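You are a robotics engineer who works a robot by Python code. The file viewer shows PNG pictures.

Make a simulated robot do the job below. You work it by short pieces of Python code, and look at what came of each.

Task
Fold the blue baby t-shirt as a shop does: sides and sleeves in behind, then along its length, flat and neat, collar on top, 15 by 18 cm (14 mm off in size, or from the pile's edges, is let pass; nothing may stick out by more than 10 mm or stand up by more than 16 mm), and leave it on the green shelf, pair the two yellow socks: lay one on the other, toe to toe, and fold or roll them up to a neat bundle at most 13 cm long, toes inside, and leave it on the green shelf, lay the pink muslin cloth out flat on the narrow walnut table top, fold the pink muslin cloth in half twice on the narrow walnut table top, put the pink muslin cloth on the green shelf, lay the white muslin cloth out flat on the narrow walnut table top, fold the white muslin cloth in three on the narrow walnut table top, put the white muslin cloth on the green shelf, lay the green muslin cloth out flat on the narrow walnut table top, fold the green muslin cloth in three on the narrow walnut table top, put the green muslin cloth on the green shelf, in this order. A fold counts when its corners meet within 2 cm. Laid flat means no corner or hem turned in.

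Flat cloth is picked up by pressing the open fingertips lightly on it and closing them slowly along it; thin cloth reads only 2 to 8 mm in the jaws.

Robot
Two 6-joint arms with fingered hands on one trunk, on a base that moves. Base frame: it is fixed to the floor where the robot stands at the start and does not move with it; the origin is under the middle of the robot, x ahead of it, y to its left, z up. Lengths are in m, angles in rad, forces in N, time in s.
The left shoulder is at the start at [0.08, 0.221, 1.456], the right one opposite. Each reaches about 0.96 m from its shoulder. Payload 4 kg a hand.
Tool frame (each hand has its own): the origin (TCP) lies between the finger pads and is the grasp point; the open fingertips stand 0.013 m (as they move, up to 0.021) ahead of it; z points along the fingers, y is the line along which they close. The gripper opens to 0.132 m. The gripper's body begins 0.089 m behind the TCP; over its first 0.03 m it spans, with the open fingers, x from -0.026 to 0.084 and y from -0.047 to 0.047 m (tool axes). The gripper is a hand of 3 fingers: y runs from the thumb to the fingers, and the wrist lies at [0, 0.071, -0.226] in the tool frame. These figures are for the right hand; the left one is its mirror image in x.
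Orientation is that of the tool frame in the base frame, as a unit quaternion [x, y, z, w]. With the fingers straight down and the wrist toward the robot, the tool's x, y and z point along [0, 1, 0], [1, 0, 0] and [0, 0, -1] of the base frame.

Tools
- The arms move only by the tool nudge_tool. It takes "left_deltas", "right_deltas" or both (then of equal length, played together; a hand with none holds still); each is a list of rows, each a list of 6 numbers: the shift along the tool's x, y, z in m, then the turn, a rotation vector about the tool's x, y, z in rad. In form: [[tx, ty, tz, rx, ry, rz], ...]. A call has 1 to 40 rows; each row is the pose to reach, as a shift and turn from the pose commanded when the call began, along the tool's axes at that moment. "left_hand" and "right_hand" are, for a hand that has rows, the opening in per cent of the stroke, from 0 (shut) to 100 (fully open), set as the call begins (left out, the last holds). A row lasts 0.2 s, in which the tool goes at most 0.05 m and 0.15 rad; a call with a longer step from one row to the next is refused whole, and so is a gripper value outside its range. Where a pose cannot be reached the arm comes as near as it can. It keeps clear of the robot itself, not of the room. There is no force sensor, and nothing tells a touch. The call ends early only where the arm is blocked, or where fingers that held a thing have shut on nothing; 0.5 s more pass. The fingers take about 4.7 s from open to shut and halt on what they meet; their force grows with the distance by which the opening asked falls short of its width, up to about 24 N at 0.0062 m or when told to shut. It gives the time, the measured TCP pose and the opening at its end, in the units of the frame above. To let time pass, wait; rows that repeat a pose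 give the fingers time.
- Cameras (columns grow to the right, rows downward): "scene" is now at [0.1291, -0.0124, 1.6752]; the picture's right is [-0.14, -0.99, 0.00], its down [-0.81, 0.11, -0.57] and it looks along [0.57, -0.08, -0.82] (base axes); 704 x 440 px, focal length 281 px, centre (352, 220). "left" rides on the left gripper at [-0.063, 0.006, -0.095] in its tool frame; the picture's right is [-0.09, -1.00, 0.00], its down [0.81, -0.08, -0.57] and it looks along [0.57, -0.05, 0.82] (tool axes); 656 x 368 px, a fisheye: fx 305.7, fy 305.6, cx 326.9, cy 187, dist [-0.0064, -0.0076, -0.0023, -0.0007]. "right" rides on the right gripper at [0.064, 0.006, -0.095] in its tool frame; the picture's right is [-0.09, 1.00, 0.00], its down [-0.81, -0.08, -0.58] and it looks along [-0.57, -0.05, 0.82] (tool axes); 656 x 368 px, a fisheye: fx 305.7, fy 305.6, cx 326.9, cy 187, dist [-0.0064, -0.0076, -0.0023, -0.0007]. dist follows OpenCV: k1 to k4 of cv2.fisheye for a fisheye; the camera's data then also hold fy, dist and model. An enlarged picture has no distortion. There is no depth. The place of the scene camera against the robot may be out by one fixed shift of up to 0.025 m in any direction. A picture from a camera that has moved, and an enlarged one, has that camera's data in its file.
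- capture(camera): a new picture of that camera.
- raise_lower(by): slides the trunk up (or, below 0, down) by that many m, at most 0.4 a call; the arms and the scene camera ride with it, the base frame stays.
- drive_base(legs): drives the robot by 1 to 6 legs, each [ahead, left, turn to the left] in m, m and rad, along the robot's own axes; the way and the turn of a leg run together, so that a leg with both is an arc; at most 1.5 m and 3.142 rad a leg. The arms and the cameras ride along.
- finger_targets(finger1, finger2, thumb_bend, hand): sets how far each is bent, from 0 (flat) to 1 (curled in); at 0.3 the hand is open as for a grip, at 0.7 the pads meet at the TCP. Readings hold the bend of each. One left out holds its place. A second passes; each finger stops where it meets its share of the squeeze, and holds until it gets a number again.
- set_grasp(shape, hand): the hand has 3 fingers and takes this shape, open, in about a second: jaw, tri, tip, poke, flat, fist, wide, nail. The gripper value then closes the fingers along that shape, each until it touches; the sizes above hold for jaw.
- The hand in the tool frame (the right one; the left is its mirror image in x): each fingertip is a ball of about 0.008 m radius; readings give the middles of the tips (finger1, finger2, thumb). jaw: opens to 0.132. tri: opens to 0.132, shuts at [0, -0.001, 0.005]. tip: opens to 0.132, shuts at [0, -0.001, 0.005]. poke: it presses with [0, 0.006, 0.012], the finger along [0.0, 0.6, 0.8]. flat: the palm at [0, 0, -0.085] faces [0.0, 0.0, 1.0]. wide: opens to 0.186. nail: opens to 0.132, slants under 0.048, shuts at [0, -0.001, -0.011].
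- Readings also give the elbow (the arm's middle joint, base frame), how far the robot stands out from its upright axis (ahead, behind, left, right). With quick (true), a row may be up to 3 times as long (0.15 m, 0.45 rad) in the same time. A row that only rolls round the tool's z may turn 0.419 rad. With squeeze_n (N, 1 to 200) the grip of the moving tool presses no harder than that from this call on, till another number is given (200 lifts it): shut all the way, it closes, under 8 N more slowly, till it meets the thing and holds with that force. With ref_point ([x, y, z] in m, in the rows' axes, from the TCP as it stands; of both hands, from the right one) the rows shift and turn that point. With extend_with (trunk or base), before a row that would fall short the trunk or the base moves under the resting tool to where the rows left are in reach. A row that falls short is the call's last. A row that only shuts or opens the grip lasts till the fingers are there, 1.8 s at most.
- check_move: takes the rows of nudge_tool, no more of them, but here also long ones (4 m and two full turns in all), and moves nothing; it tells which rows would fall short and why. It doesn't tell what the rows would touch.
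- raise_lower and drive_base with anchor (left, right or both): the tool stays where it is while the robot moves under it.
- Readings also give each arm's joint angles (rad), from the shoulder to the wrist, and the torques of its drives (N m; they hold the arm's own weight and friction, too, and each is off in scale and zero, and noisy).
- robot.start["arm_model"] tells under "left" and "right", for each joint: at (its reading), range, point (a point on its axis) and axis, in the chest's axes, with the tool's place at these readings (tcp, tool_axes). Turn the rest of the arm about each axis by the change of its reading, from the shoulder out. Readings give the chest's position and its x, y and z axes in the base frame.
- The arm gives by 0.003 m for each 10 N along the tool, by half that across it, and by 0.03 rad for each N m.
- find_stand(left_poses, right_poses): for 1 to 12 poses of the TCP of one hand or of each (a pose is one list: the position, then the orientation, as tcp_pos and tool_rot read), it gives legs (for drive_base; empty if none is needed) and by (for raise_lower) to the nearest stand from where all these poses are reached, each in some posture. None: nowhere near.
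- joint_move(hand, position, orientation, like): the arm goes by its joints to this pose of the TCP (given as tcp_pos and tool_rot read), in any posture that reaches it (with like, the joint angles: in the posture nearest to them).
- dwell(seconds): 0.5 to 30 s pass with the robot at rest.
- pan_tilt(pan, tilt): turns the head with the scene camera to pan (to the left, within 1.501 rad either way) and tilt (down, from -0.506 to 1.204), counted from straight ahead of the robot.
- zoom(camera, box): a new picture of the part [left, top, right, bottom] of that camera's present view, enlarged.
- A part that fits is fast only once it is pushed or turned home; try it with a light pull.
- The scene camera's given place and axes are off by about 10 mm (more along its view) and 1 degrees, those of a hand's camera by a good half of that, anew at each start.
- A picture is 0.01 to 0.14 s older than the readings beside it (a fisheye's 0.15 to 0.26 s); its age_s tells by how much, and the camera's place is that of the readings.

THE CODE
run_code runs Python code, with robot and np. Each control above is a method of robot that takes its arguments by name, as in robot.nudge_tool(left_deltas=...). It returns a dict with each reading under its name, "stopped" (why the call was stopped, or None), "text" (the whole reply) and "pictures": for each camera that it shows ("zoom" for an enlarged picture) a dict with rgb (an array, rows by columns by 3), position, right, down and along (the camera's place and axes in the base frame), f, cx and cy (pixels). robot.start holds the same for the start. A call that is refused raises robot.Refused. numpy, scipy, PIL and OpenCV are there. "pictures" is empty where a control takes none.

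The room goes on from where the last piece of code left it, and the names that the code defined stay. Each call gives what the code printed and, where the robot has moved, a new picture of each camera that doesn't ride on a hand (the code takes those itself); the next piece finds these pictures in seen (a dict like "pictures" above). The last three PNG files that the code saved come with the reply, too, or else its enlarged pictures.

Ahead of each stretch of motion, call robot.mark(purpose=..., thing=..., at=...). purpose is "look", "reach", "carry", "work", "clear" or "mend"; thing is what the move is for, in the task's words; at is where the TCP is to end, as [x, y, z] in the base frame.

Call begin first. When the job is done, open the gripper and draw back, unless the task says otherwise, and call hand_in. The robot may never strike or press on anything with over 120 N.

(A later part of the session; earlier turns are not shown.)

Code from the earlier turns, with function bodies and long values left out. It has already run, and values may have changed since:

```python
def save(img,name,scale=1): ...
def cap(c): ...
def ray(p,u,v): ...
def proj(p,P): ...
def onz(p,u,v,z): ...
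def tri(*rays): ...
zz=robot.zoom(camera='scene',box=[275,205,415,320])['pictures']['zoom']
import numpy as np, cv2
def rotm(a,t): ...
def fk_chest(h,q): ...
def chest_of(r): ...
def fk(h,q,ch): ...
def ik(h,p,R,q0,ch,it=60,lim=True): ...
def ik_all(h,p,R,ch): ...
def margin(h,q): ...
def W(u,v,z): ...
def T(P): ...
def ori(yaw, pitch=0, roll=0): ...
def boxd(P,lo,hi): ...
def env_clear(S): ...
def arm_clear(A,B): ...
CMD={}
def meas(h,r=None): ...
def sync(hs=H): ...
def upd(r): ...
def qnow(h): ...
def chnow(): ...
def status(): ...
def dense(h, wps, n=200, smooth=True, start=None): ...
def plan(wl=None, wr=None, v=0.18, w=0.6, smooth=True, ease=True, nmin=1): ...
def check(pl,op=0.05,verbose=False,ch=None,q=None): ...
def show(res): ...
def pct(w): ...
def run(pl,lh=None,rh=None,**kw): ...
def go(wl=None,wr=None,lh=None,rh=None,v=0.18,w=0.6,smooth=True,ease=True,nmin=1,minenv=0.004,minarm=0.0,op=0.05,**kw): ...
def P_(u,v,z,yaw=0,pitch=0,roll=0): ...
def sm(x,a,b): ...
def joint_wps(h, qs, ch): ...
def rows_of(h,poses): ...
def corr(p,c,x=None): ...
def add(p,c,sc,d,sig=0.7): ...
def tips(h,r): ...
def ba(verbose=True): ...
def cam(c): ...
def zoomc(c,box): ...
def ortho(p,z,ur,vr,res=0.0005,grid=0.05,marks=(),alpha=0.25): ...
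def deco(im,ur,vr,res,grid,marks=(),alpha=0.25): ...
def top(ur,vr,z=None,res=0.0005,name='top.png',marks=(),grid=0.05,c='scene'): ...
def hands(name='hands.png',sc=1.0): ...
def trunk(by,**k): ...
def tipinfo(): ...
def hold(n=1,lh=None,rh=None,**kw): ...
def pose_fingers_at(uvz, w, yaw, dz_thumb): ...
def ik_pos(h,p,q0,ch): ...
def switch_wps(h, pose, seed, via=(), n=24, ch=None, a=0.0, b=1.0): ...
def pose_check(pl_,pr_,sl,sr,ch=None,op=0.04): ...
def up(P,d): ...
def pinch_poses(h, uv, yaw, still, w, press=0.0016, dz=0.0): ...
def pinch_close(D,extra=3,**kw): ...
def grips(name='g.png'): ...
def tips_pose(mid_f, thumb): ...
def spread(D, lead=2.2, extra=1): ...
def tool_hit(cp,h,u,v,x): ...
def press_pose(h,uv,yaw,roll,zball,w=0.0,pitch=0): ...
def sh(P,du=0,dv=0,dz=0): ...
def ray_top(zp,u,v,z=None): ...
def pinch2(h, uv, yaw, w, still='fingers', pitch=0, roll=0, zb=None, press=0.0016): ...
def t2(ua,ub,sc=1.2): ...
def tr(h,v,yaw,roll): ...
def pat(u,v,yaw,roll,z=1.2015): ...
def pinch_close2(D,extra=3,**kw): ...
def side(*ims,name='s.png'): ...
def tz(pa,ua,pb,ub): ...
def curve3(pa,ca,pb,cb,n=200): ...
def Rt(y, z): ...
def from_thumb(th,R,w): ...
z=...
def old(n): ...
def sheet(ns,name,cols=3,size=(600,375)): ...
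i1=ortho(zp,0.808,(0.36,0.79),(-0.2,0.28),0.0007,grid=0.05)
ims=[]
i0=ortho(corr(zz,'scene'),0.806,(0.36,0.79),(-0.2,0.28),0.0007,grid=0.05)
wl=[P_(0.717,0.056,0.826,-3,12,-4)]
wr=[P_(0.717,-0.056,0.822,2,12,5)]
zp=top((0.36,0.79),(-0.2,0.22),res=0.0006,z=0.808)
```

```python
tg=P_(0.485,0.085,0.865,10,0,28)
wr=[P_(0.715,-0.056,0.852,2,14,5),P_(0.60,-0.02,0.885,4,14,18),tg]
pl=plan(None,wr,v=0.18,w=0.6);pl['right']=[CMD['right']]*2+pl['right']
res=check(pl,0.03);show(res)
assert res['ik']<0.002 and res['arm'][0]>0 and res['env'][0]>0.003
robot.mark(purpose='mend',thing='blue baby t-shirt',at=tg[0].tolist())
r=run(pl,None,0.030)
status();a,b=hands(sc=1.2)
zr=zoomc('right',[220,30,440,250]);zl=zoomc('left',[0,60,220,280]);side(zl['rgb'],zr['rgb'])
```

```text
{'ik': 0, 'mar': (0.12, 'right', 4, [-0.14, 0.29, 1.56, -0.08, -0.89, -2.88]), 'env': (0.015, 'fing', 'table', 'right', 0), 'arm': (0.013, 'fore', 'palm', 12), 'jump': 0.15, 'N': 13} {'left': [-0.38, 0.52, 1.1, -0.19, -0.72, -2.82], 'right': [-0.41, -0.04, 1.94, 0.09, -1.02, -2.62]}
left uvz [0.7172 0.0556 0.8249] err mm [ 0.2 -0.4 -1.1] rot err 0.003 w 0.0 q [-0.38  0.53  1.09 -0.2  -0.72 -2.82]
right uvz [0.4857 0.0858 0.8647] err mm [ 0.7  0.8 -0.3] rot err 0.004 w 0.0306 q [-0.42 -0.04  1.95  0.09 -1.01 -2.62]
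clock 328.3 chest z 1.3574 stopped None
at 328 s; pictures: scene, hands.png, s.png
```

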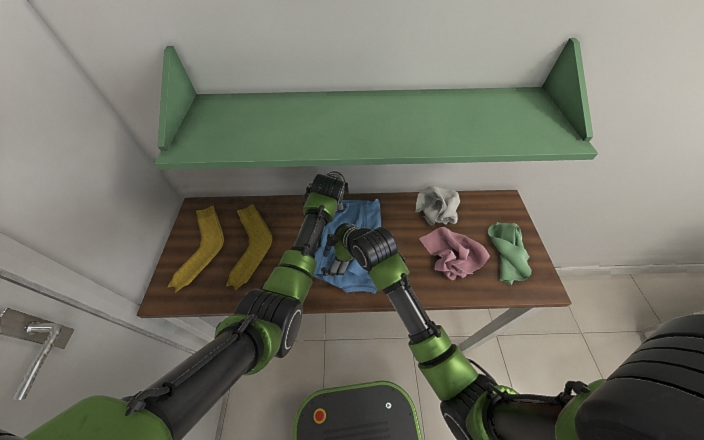

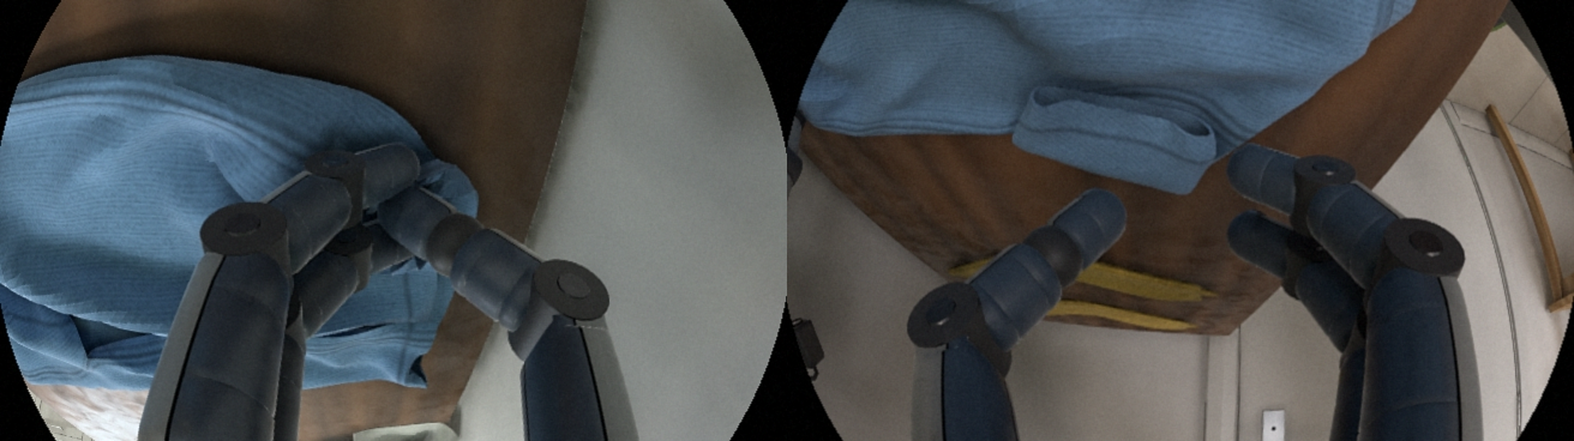

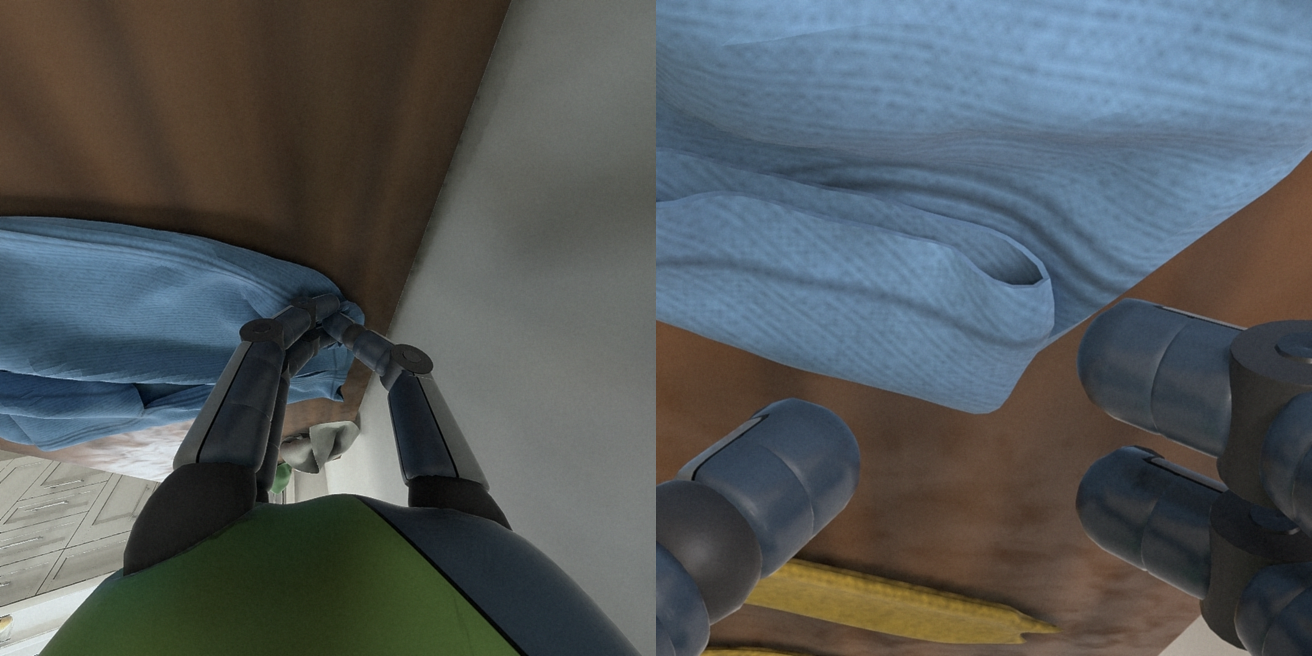

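```python
def tt(zp,uv,z,pb,ub):
    o=tri(ray_top(zp,uv[0],uv[1],z),ray(pb,*ub));return np.round(T(o[0]),4),round(o[1][0],4)
print(tt(zp,(0.477,0.1045),0.808,zr,(388,283)))
print(tt(zp,(0.477,0.1045),0.808,zr,(390,262)))
print(tt(zp,(0.558,0.087),0.808,b,((1033-787)/1.2,92/1.2)))
print(tt(zp,(0.50,0.100),0.808,zr,(285,243)))
print('corner on table',T(onz(zr,333,411,0.812)))
```

```text
(array([0.4732, 0.1035, 0.8161]), 0.0002)
(array([0.4738, 0.1033, 0.8122]), 0.0014)
(array([0.5489, 0.0862, 0.815 ]), 0.0046)
(array([0.4943, 0.0983, 0.815 ]), 0.0023)
corner on table [0.4788 0.1554 0.812 ]
at 328 s; pictures: none, as the robot has not moved
```

```python
for lr,lp in ((-4,12),(-15,12),(-22,12),(-22,0),(-30,8)):
    for rr_,rp,ry in ((6,0,5),(10,0,15),(10,0,25)):
        print(lr,lp,rr_,ry,end=' ');pose_check(P_(0.717,0.056,0.828,-3,lp,lr),P_(0.485,0.113,0.8205,ry,rp,rr_),qnow('left'),qnow('right'),op=0.03)
```

```text
-4 12 6 5 [-0.38  0.54  1.08 -0.19 -0.72 -2.82] 0.0 [-0.65  0.14  1.7  -0.37 -1.22 -2.42] 0.0 (0.021, 'fing', 'table') (0.021, 'fing', 'table') (-0.053, 'fore', 'wrist')
-4 12 10 15 [-0.38  0.54  1.08 -0.19 -0.72 -2.82] 0.0 [-0.6   0.09  1.74 -0.2  -1.1  -2.61] 0.0 (0.021, 'fing', 'table') (0.019, 'fing', 'table') (-0.032, 'fore', 'flange')
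-4 12 10 25 [-0.38  0.54  1.08 -0.19 -0.72 -2.82] 0.0 [-0.57  0.08  1.75 -0.06 -1.05 -2.83] 0.0 (0.021, 'fing', 'table') (0.018, 'fing', 'table') (-0.029, 'fore', 'flange')
-15 12 6 5 [-0.31  0.51  1.11  0.12 -0.67 -2.99] 0.0 [-0.65  0.14  1.7  -0.37 -1.22 -2.42] 0.0 (0.018, 'fing', 'table') (0.021, 'fing', 'table') (-0.025, 'fore', 'flange')
-15 12 10 15 [-0.31  0.51  1.11  0.12 -0.67 -2.99] 0.0 [-0.6   0.09  1.74 -0.2  -1.1  -2.61] 0.0 (0.018, 'fing', 'table') (0.019, 'fing', 'table') (-0.01, 'fore', 'flange')
-15 12 10 25 [-0.31  0.51  1.11  0.12 -0.67 -2.99] 0.0 [-0.57  0.08  1.75 -0.06 -1.05 -2.83] 0.0 (0.018, 'fing', 'table') (0.018, 'fing', 'table') (-0.006, 'fore', 'flange')
-22 12 6 5 [-0.26  0.5   1.09  0.34 -0.64 -3.  ] 0.034 [-0.65  0.14  1.7  -0.37 -1.22 -2.42] 0.0 (0.02, 'fing', 'table') (0.021, 'fing', 'table') (-0.009, 'fore', 'flange')
-22 12 10 15 [-0.26  0.5   1.09  0.34 -0.64 -3.  ] 0.034 [-0.6   0.09  1.74 -0.2  -1.1  -2.61] 0.0 (0.02, 'fing', 'table') (0.019, 'fing', 'table') (0.007, 'fore', 'flange')
-22 12 10 25 [-0.26  0.5   1.09  0.34 -0.64 -3.  ] 0.034 [-0.57  0.08  1.75 -0.06 -1.05 -2.83] 0.0 (0.02, 'fing', 'table') (0.018, 'fing', 'table') (0.011, 'fore', 'flange')
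-22 0 6 5 [-0.25  0.65  0.9   0.32 -0.8  -3.  ] 0.0138 [-0.65  0.14  1.7  -0.37 -1.22 -2.42] 0.0 (0.018, 'thumb', 'wall') (0.021, 'fing', 'table') (-0.005, 'fore', 'wrist')
-22 0 10 15 [-0.25  0.65  0.9   0.32 -0.8  -3.  ] 0.0138 [-0.6   0.09  1.74 -0.2  -1.1  -2.61] 0.0 (0.018, 'thumb', 'wall') (0.019, 'fing', 'table') (0.014, 'fore', 'flange')
-22 0 10 25 [-0.25  0.65  0.9   0.32 -0.8  -3.  ] 0.0138 [-0.57  0.08  1.75 -0.06 -1.05 -2.83] 0.0 (0.018, 'thumb', 'wall') (0.018, 'fing', 'table') (0.018, 'fore', 'flange')
-30 8 6 5 [-0.21  0.55  0.99  0.57 -0.68 -3.  ] 0.0692 [-0.65  0.14  1.7  -0.37 -1.22 -2.42] 0.0 (0.023, 'thumb', 'wall') (0.021, 'fing', 'table') (0.01, 'fore', 'wrist')
-30 8 10 15 [-0.21  0.55  0.99  0.57 -0.68 -3.  ] 0.0692 [-0.6   0.09  1.74 -0.2  -1.1  -2.61] 0.0 (0.023, 'thumb', 'wall') (0.019, 'fing', 'table') (0.029, 'fore', 'flange')
-30 8 10 25 [-0.21  0.55  0.99  0.57 -0.68 -3.  ] 0.0692 [-0.57  0.08  1.75 -0.06 -1.05 -2.83] 0.0 (0.023, 'thumb', 'wall') (0.018, 'fing', 'table') (0.034, 'fore', 'flange')
at 328 s; pictures: none, as the robot has not moved
```

```python
LH=P_(0.717,0.056,0.832,14,8,-30)
AR=P_(0.486,0.119,0.8207,12,0,7)
wl=[P_(0.717,0.056,0.831,11,9,-25),LH]
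wr=[P_(0.486,0.113,0.845,12,0,12),AR]
pl=plan(wl,wr,v=0.07,w=0.5);res=check(pl,0.03);show(res)
assert res['ik']<0.002 and res['arm'][0]>0 and res['env'][0]>0.003
robot.mark(purpose='mend',thing='blue baby t-shirt',at=AR[0].tolist())
r=run(pl)
status();a,b=hands(sc=1.2)
zr=zoomc('right',[220,60,440,280]);zs=zoomc('scene',[290,235,370,300]);side(zr['rgb'],zs['rgb'])
```

```text
{'ik': 0, 'mar': (0.18, 'left', 0, [-0.38, 0.54, 1.08, -0.18, -0.72, -2.82]), 'env': (0.019, 'fing', 'table', 'left', 0), 'arm': (0.003, 'fore', 'wrist', 8), 'jump': 0.07, 'N': 9} {'left': [-0.24, 0.55, 1.03, 0.23, -0.74, -2.7], 'right': [-0.63, 0.13, 1.7, -0.29, -1.16, -2.54]}
left uvz [0.7176 0.0557 0.831 ] err mm [ 0.6 -0.3 -1. ] rot err 0.005 w 0.0 q [-0.24  0.54  1.05  0.24 -0.74 -2.71]
right uvz [0.4873 0.1202 0.8206] err mm [ 1.3  1.2 -0.1] rot err 0.004 w 0.0306 q [-0.64  0.12  1.71 -0.29 -1.16 -2.54]
clock 330.8 chest z 1.3574 stopped None
at 331 s; pictures: scene, hands.png, s.png
```

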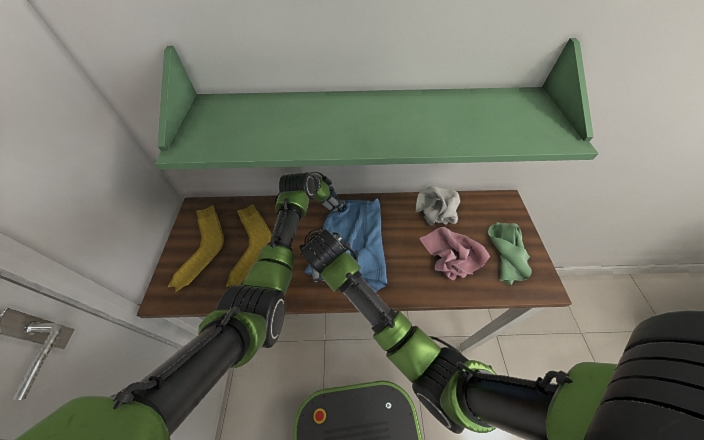

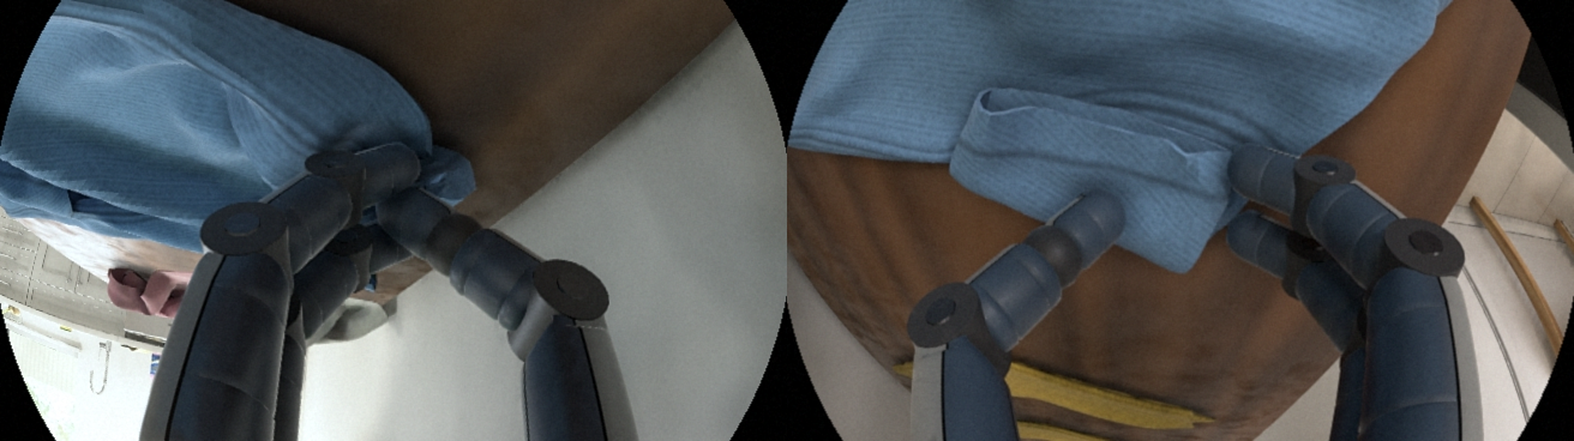

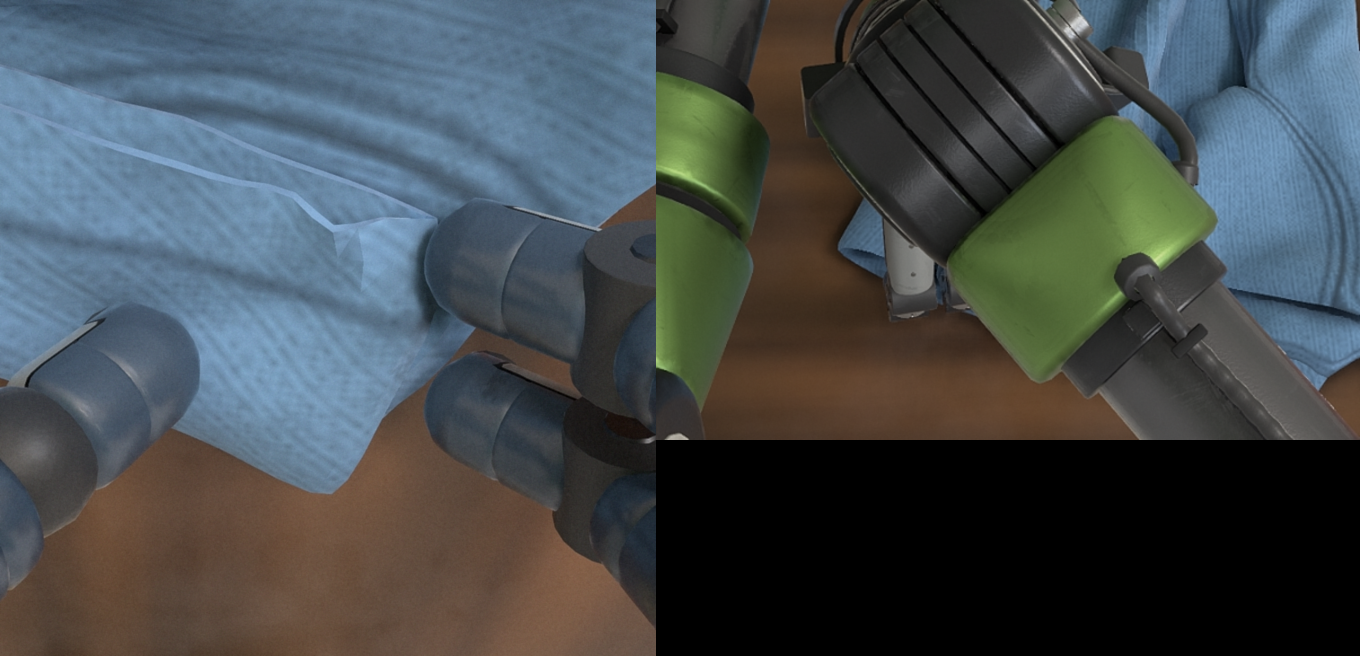

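```python
BR=P_(0.482,0.117,0.8200,12,0,7)
robot.mark(purpose='mend',thing='blue baby t-shirt',at=BR[0].tolist())
r=pinch_close({'right':(AR,BR)},extra=2)
r=go(None,[P_(0.482,0.108,0.846,12,0,16)],v=0.08,w=0.5,op=0)
status();a,b=hands(sc=1.2)
zr=zoomc('right',[200,20,460,280]);zs=zoomc('scene',[290,225,380,300]);side(zr['rgb'],zs['rgb'])
```

```text
left uvz [0.7177 0.0559 0.831 ] err mm [ 0.7 -0.1 -1. ] rot err 0.005 w 0.0 q [-0.24  0.54  1.05  0.24 -0.75 -2.71]
right uvz [0.4832 0.1091 0.8459] err mm [ 1.2  1.1 -0.1] rot err 0.003 w 0.0 q [-0.56  0.05  1.85 -0.14 -1.11 -2.57]
clock 334.0 chest z 1.3574 stopped None
at 334 s; pictures: scene, hands.png, s.png
```

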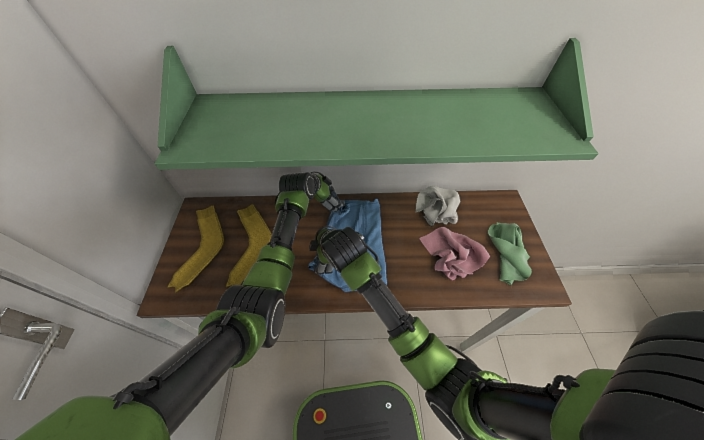

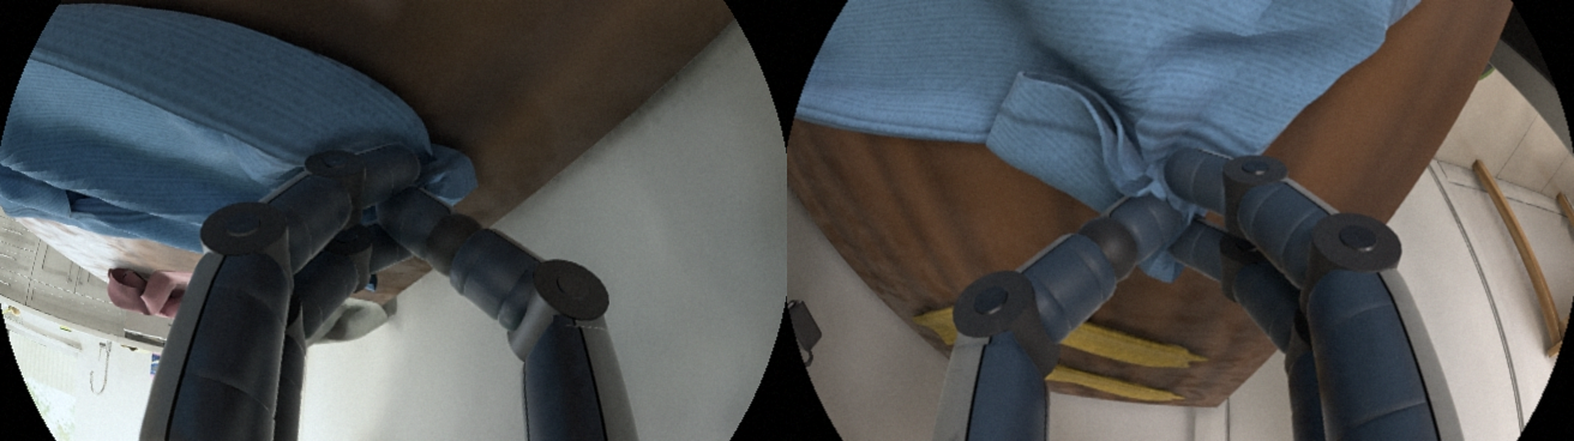

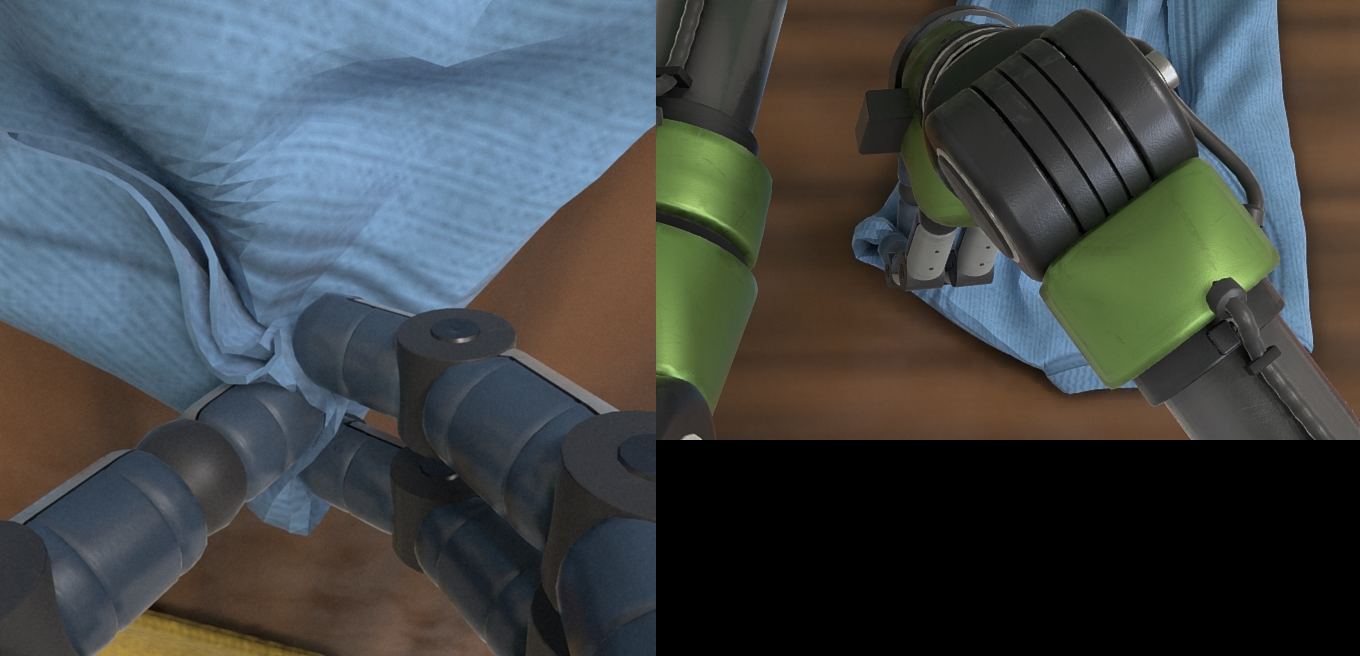

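```python
robot.mark(purpose='mend',thing='blue baby t-shirt',at=W(0.484,0.115,0.828).tolist())
pl=plan(None,[P_(0.484,0.116,0.829,12,0,10)],v=0.06,w=0.4,nmin=4)
r=run(pl);r=hold(3,None,0.026)
status();a,b=hands(sc=1.2)
zr=zoomc('right',[200,20,460,280]);zs=zoomc('scene',[290,235,360,295]);side(zr['rgb'],zs['rgb'])
```

```text
left uvz [0.7177 0.0559 0.8311] err mm [ 0.7 -0.1 -0.9] rot err 0.005 w 0.0 q [-0.24  0.54  1.05  0.24 -0.75 -2.71]
right uvz [0.4855 0.1172 0.8286] err mm [ 1.5  1.2 -0.4] rot err 0.005 w 0.0264 q [-0.61  0.1   1.76 -0.25 -1.14 -2.54]
clock 336.8 chest z 1.3574 stopped None
at 337 s; pictures: scene, hands.png, s.png
```

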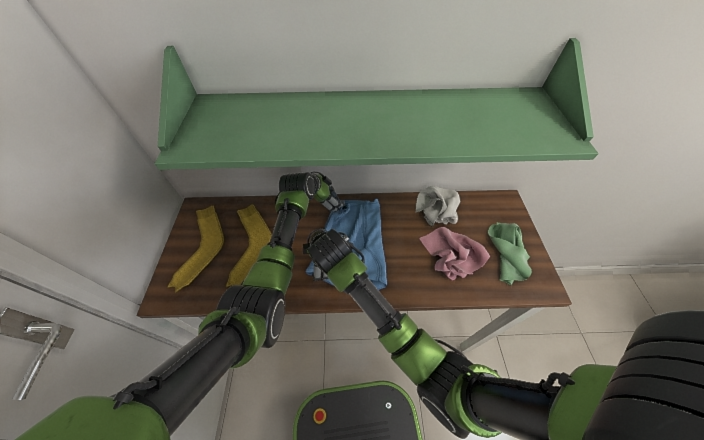

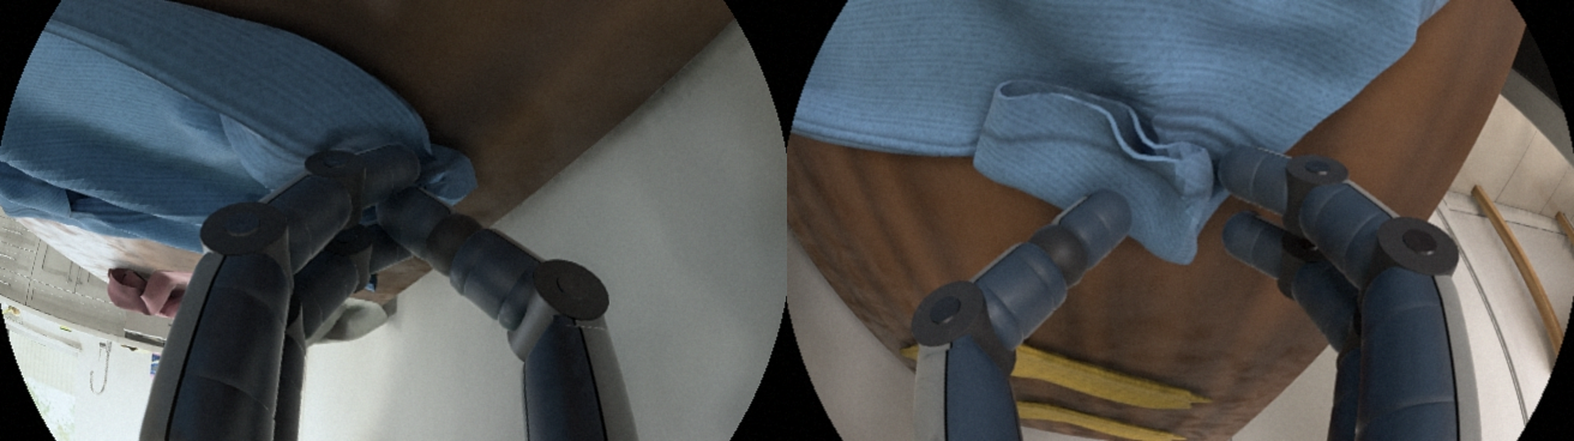

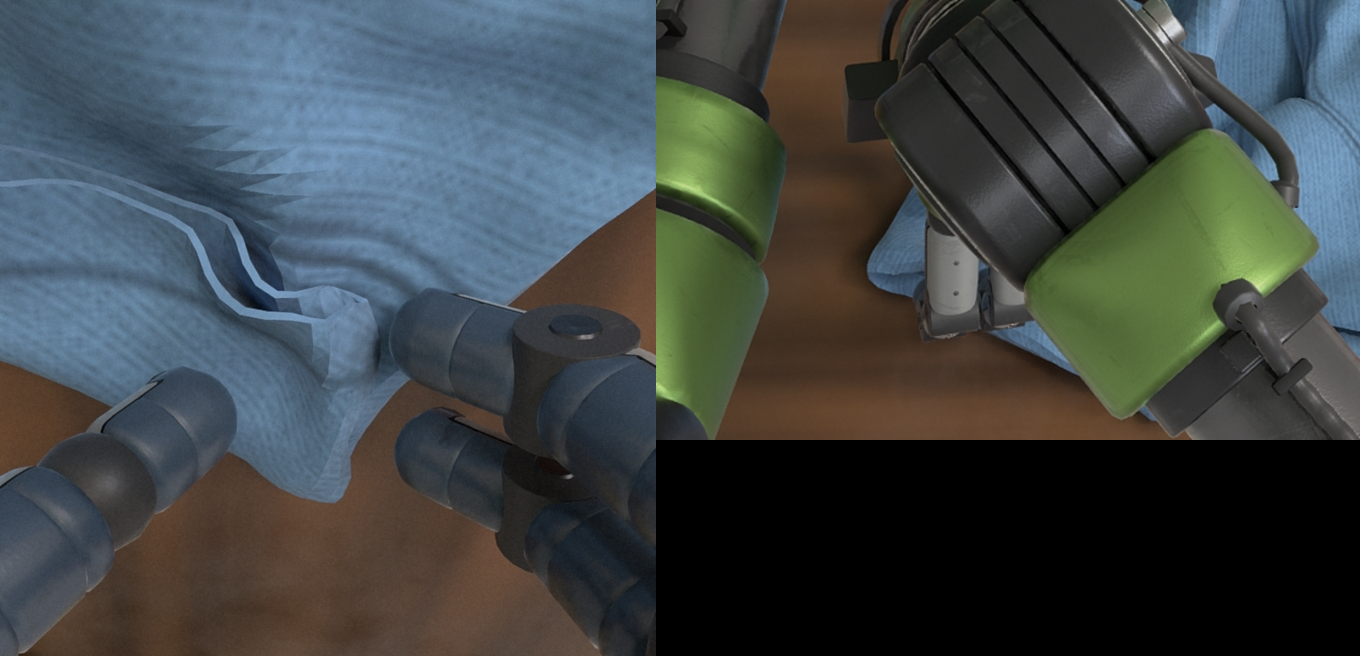

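```python
def onv(p,x,y,v):
    o,d=ray(p,x,y);o=T(o);d=T(d);return np.round(o+d*(v-o[1])/d[1],4)
def onu(p,x,y,u):
    o,d=ray(p,x,y);o=T(o);d=T(d);return np.round(o+d*(u-o[0])/d[0],4)
for nm,px in (('corner top',(322,320)),('corner low',(365,298)),('cuff mid top',(190,235)),('lower tent',(275,235)),('ridge',(345,420))):
    print(nm,[onv(zr,*px,v).tolist() for v in (0.095,0.10,0.105,0.11,0.12)])
tipinfo()
```

```text
corner top [[0.487, 0.095, 0.8312], [0.4866, 0.1, 0.824], [0.4862, 0.105, 0.8168], [0.4857, 0.11, 0.8096], [0.4849, 0.12, 0.7952]]
corner low [[0.4807, 0.095, 0.8243], [0.4797, 0.1, 0.8165], [0.4787, 0.105, 0.8086], [0.4776, 0.11, 0.8007], [0.4756, 0.12, 0.785]]
cuff mid top [[0.5087, 0.095, 0.8119], [0.5104, 0.1, 0.8029], [0.5121, 0.105, 0.7938], [0.5137, 0.11, 0.7847], [0.517, 0.12, 0.7666]]
lower tent [[0.4954, 0.095, 0.8086], [0.4957, 0.1, 0.7992], [0.4961, 0.105, 0.7899], [0.4965, 0.11, 0.7805], [0.4972, 0.12, 0.7617]]
ridge [[0.4838, 0.095, 0.8511], [0.4831, 0.1, 0.8458], [0.4823, 0.105, 0.8405], [0.4816, 0.11, 0.8352], [0.4801, 0.12, 0.8246]]
left tips uvz [[0.7122, 0.0615, 0.8187], [0.7203, 0.0437, 0.8342], [0.7174, 0.0553, 0.8315]] bend [0.71, 0.73, 0.72] tq [0.71, 19.25, -0.22, 9.11, 0.2, 0.68, 0.01]
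right tips uvz [[0.4675, 0.1017, 0.8207], [0.4627, 0.125, 0.8251], [0.5073, 0.1223, 0.8254]] bend [0.62, 0.62, 0.62] tq [-1.06, 13.35, -0.31, 9.07, -0.23, 0.58, -0.14]
at 337 s; pictures: none, as the robot has not moved
```

```python
AR=P_(0.483,0.109,0.8255,8,0,5);BR=P_(0.483,0.109,0.8250,8,0,5)
robot.mark(purpose='mend',thing='blue baby t-shirt',at=BR[0].tolist())
pl=plan(None,[AR],v=0.04,w=0.4,nmin=2);show(check(pl,0.026));r=run(pl)
r=pinch_close({'right':(AR,BR)},extra=1)
r=go(None,[P_(0.485,0.106,0.856,8,0,17)],v=0.08,w=0.5,op=0,minarm=-0.003)
status();a,b=hands(sc=1.2)
zr=zoomc('right',[200,20,460,280]);zs=zoomc('scene',[290,225,380,300]);side(zr['rgb'],zs['rgb'])
```

```text
{'ik': 0, 'mar': (0.46, 'right', 0, [-0.61, 0.1, 1.75, -0.25, -1.16, -2.54]), 'env': (0.026, 'fing', 'table', 'right', 2), 'arm': (0.002, 'fore', 'wrist', 3), 'jump': 0.04, 'N': 4} {'left': [-0.24, 0.54, 1.05, 0.24, -0.75, -2.71], 'right': [-0.64, 0.13, 1.73, -0.35, -1.23, -2.48]}
left uvz [0.7177 0.0558 0.8311] err mm [ 0.7 -0.2 -0.9] rot err 0.005 w 0.0 q [-0.24  0.54  1.05  0.24 -0.75 -2.71]
right uvz [0.4859 0.1074 0.8557] err mm [ 0.9  1.4 -0.3] rot err 0.006 w 0.0 q [-0.56  0.05  1.87 -0.17 -1.15 -2.5 ]
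clock 342.7 chest z 1.3574 stopped None
at 344 s; pictures: scene, hands.png, s.png
```

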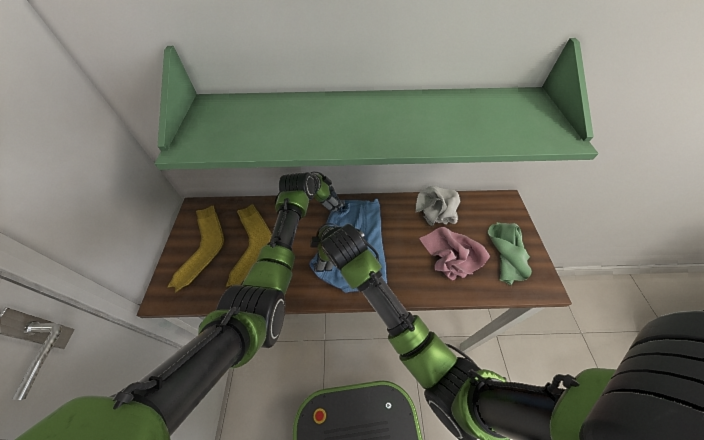

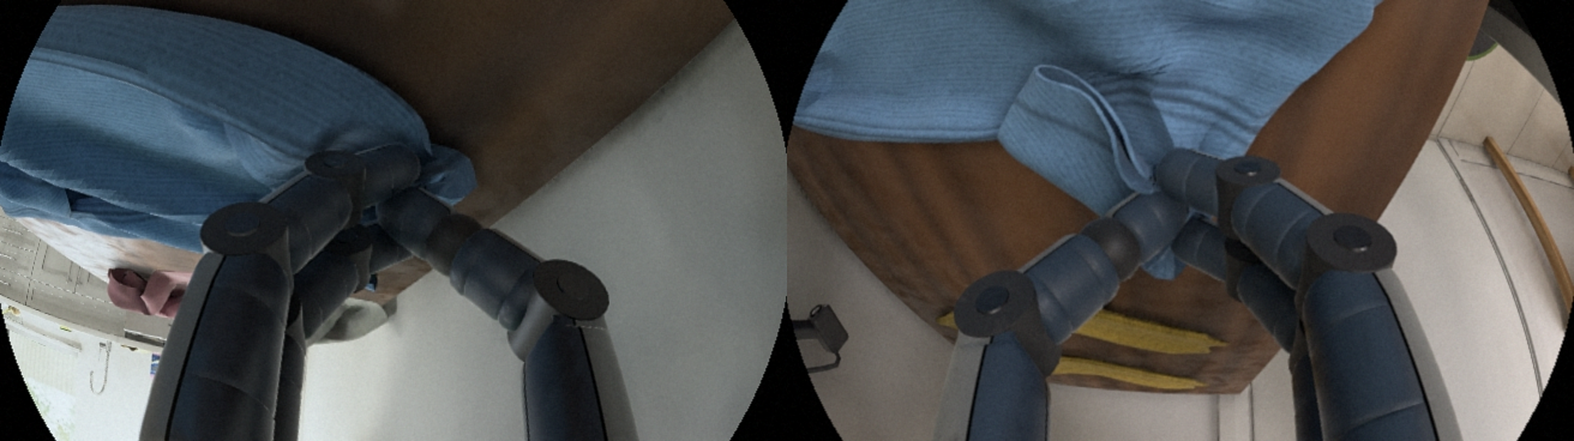

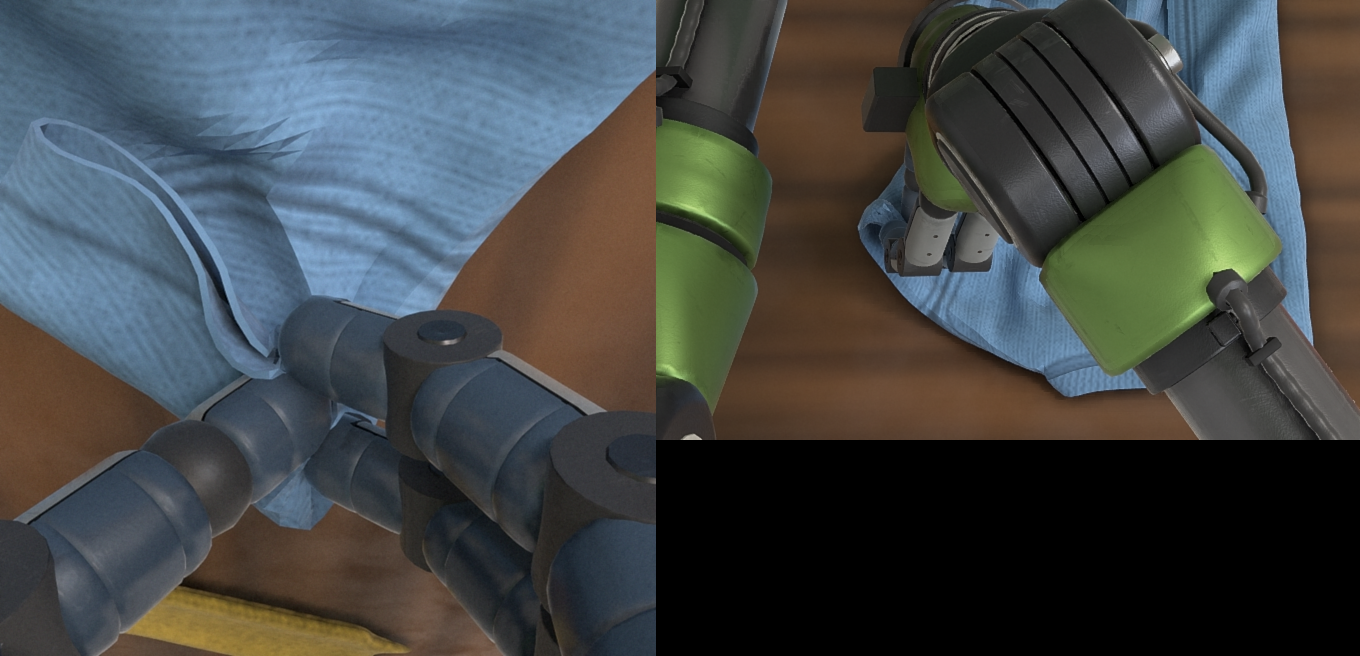

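```python
wl=[P_(0.717,0.064,0.850,14,10,-30),P_(0.717,0.068,0.860,10,10,-22)]
wr=[P_(0.500,0.102,0.905,8,4,30),P_(0.512,0.066,0.936,6,6,28)]
pl=plan(wl,wr,v=0.10,w=0.5);res=check(pl,0.0);show(res)
assert res['ik']<0.002 and res['arm'][0]>-0.001 and res['env'][0]>0.003
robot.mark(purpose='mend',thing='blue baby t-shirt',at=wr[-1][0].tolist())
r=run(pl)
status();a,b=hands(sc=1.2)
zp=top((0.36,0.79),(-0.16,0.20),res=0.0006,z=0.808)
```

```text
{'ik': 0, 'mar': (0.28, 'left', 5, [-0.25, 0.52, 1.17, 0.14, -0.8, -2.72]), 'env': (0.027, 'fing', 'table', 'left', 0), 'arm': (0.036, 'fore', 'palm', 0), 'jump': 0.07, 'N': 8} {'left': [-0.26, 0.52, 1.18, 0.09, -0.82, -2.72], 'right': [-0.37, 0.02, 2.08, 0.05, -1.14, -2.61]}
left uvz [0.7175 0.0676 0.8588] err mm [ 0.5 -0.4 -1.2] rot err 0.005 w 0.0 q [-0.26  0.51  1.2   0.09 -0.82 -2.72]
right uvz [0.5132 0.0666 0.9358] err mm [ 1.2  0.6 -0.2] rot err 0.003 w 0.0 q [-0.37  0.01  2.09  0.05 -1.14 -2.61]
clock 345.7 chest z 1.3574 stopped None
at 346 s; pictures: scene, hands.png, top.png
```

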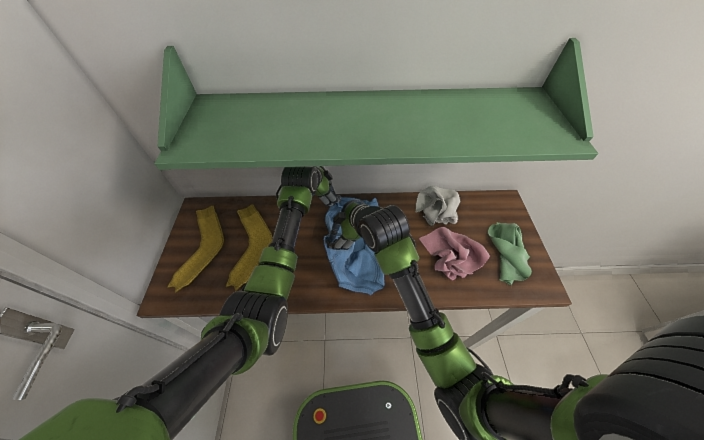

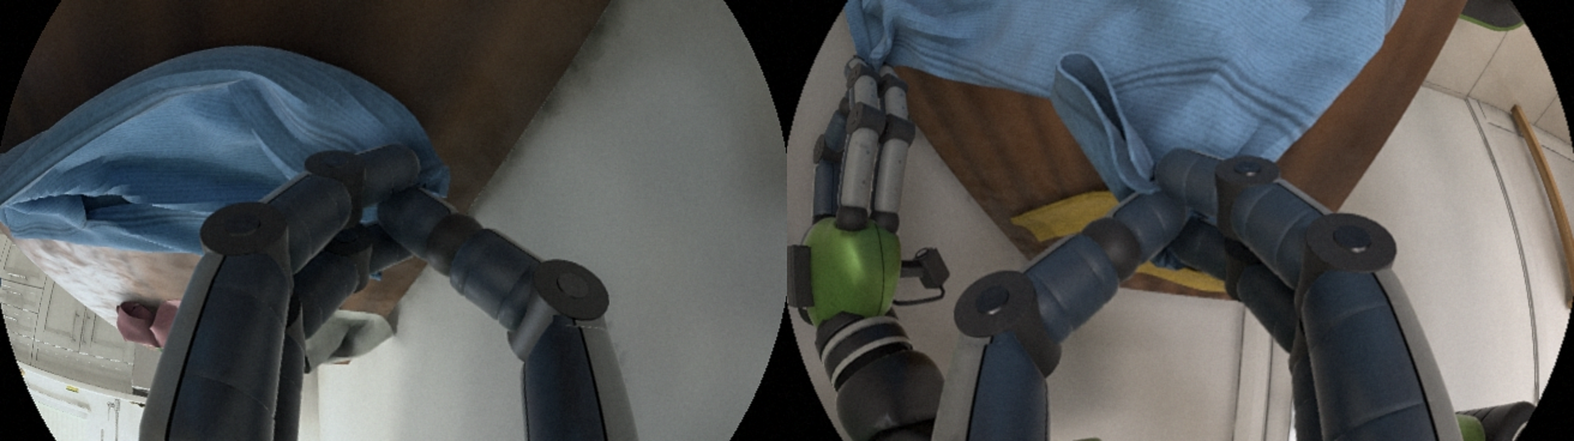

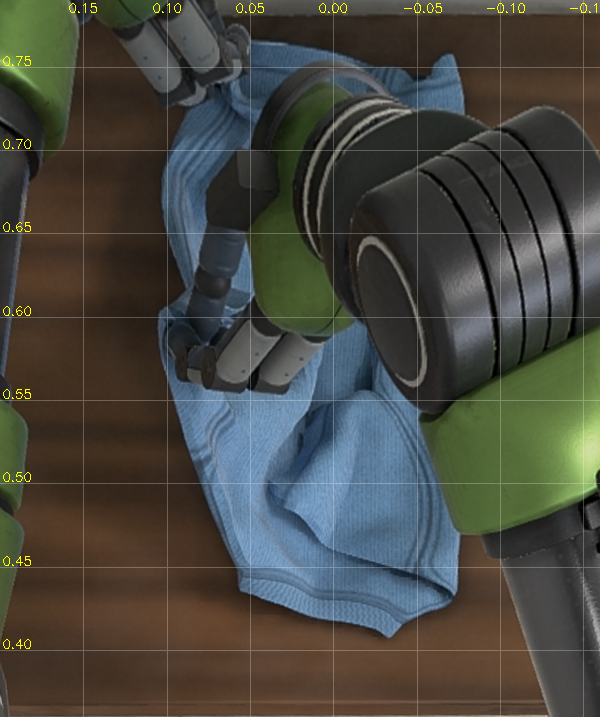

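```python
wl=[P_(0.720,0.052,0.858,6,10,-14),P_(0.721,0.034,0.848,3,10,-8),P_(0.721,0.021,0.833,0,10,-4)]
wr=[P_(0.492,0.030,0.925,4,6,22),P_(0.492,-0.018,0.892,2,4,16),P_(0.497,-0.046,0.848,0,2,12)]
pl=plan(wl,wr,v=0.10,w=0.5);res=check(pl,0.0);show(res)
assert res['ik']<0.002 and res['arm'][0]>-0.001 and res['env'][0]>0.003
robot.mark(purpose='mend',thing='blue baby t-shirt',at=wr[-1][0].tolist())
r=run(pl)
status();a,b=hands(sc=1.2)
zp=top((0.36,0.79),(-0.16,0.20),res=0.0006,z=0.808)
```

```text
{'ik': 0, 'mar': (0.28, 'left', 0, [-0.27, 0.52, 1.18, 0.07, -0.82, -2.72]), 'env': (0.03, 'fing', 'table', 'left', 9), 'arm': (0.057, 'fore', 'palm', 2), 'jump': 0.07, 'N': 10} {'left': [-0.44, 0.61, 0.98, -0.29, -0.76, -2.67], 'right': [-0.25, -0.09, 2.02, -0.09, -1.18, -2.71]}
left uvz [0.7219 0.0205 0.8324] err mm [ 0.9 -0.5 -0.6] rot err 0.003 w 0.0 q [-0.44  0.61  1.   -0.29 -0.76 -2.67]
right uvz [ 0.4984 -0.0456  0.8479] err mm [ 1.4  0.4 -0.1] rot err 0.006 w 0.0 q [-0.25 -0.1   2.03 -0.1  -1.17 -2.7 ]
clock 348.8 chest z 1.3574 stopped None
at 350 s; pictures: scene, hands.png, top.png
```

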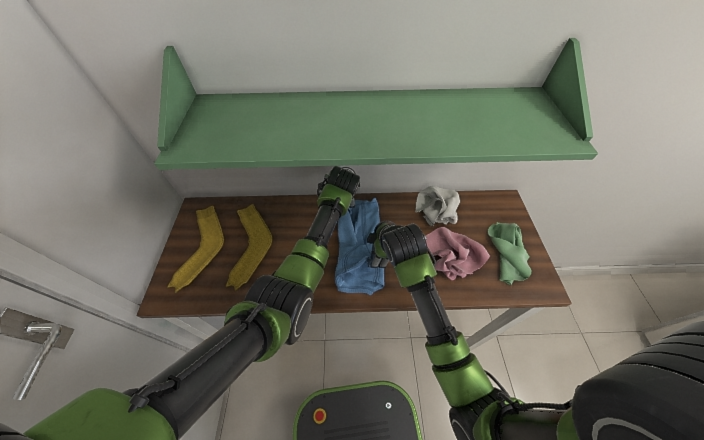

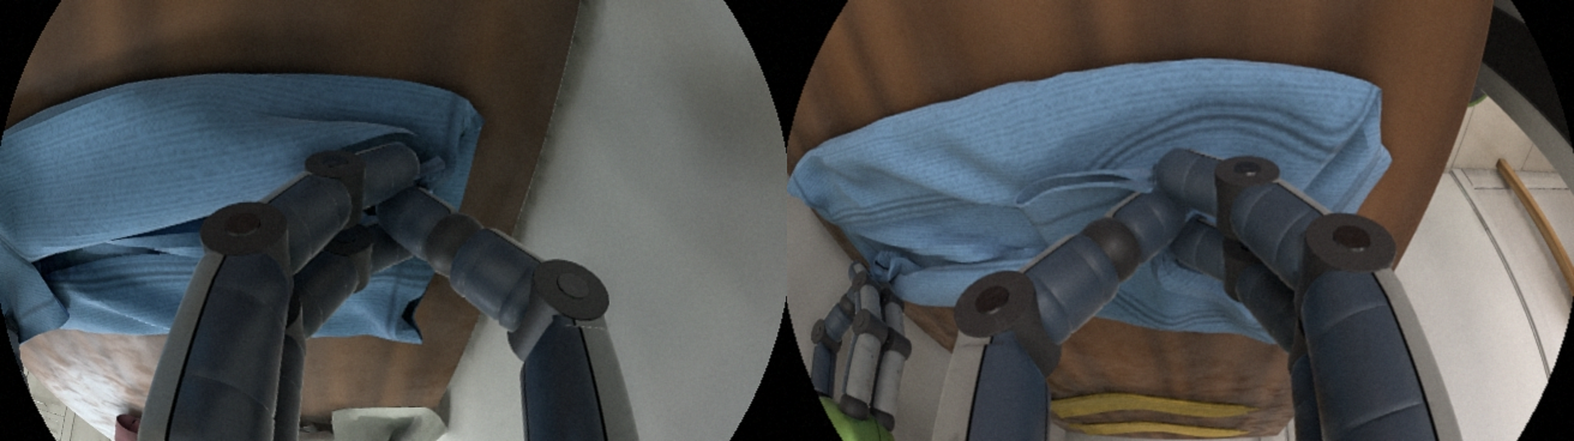

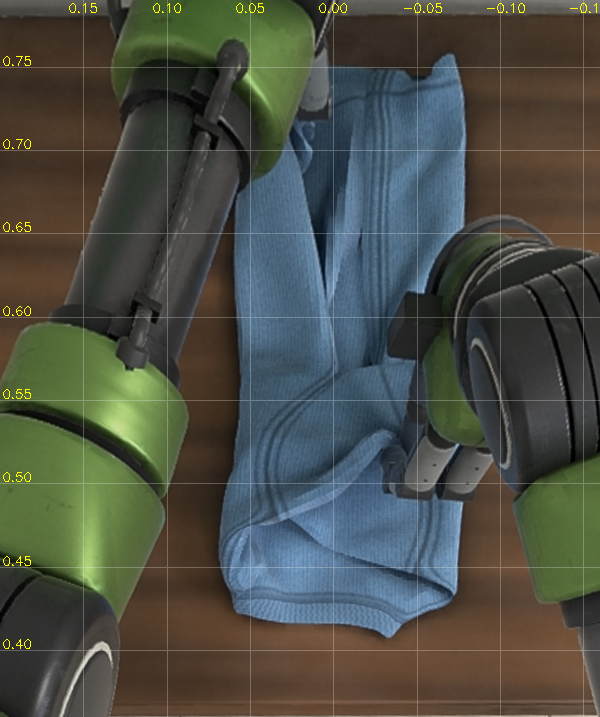

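```python
wl=[P_(0.721,0.020,0.824,0,8,-4)]
wr=[P_(0.497,-0.030,0.832,0,0,8)]
robot.mark(purpose='mend',thing='blue baby t-shirt',at=wr[-1][0].tolist())
r=go(wl,wr,v=0.05,w=0.4,op=0)
status();a,b=hands(sc=1.2)
zp=top((0.36,0.79),(-0.16,0.20),res=0.0006,z=0.808)
zq=zoomc('scene',[320,235,400,300]);save(zq['rgb'],'zs.png')
```

```text
left uvz [0.7218 0.0207 0.8233] err mm [ 0.8  0.7 -0.7] rot err 0.004 w 0.0 q [-0.44  0.64  0.93 -0.28 -0.76 -2.67]
right uvz [ 0.4981 -0.0298  0.8318] err mm [ 1.1  0.2 -0.2] rot err 0.006 w 0.0 q [-0.33 -0.05  1.96 -0.19 -1.21 -2.65]
clock 351.0 chest z 1.3574 stopped None
at 351 s; pictures: scene, hands.png, top.png, zs.png
```

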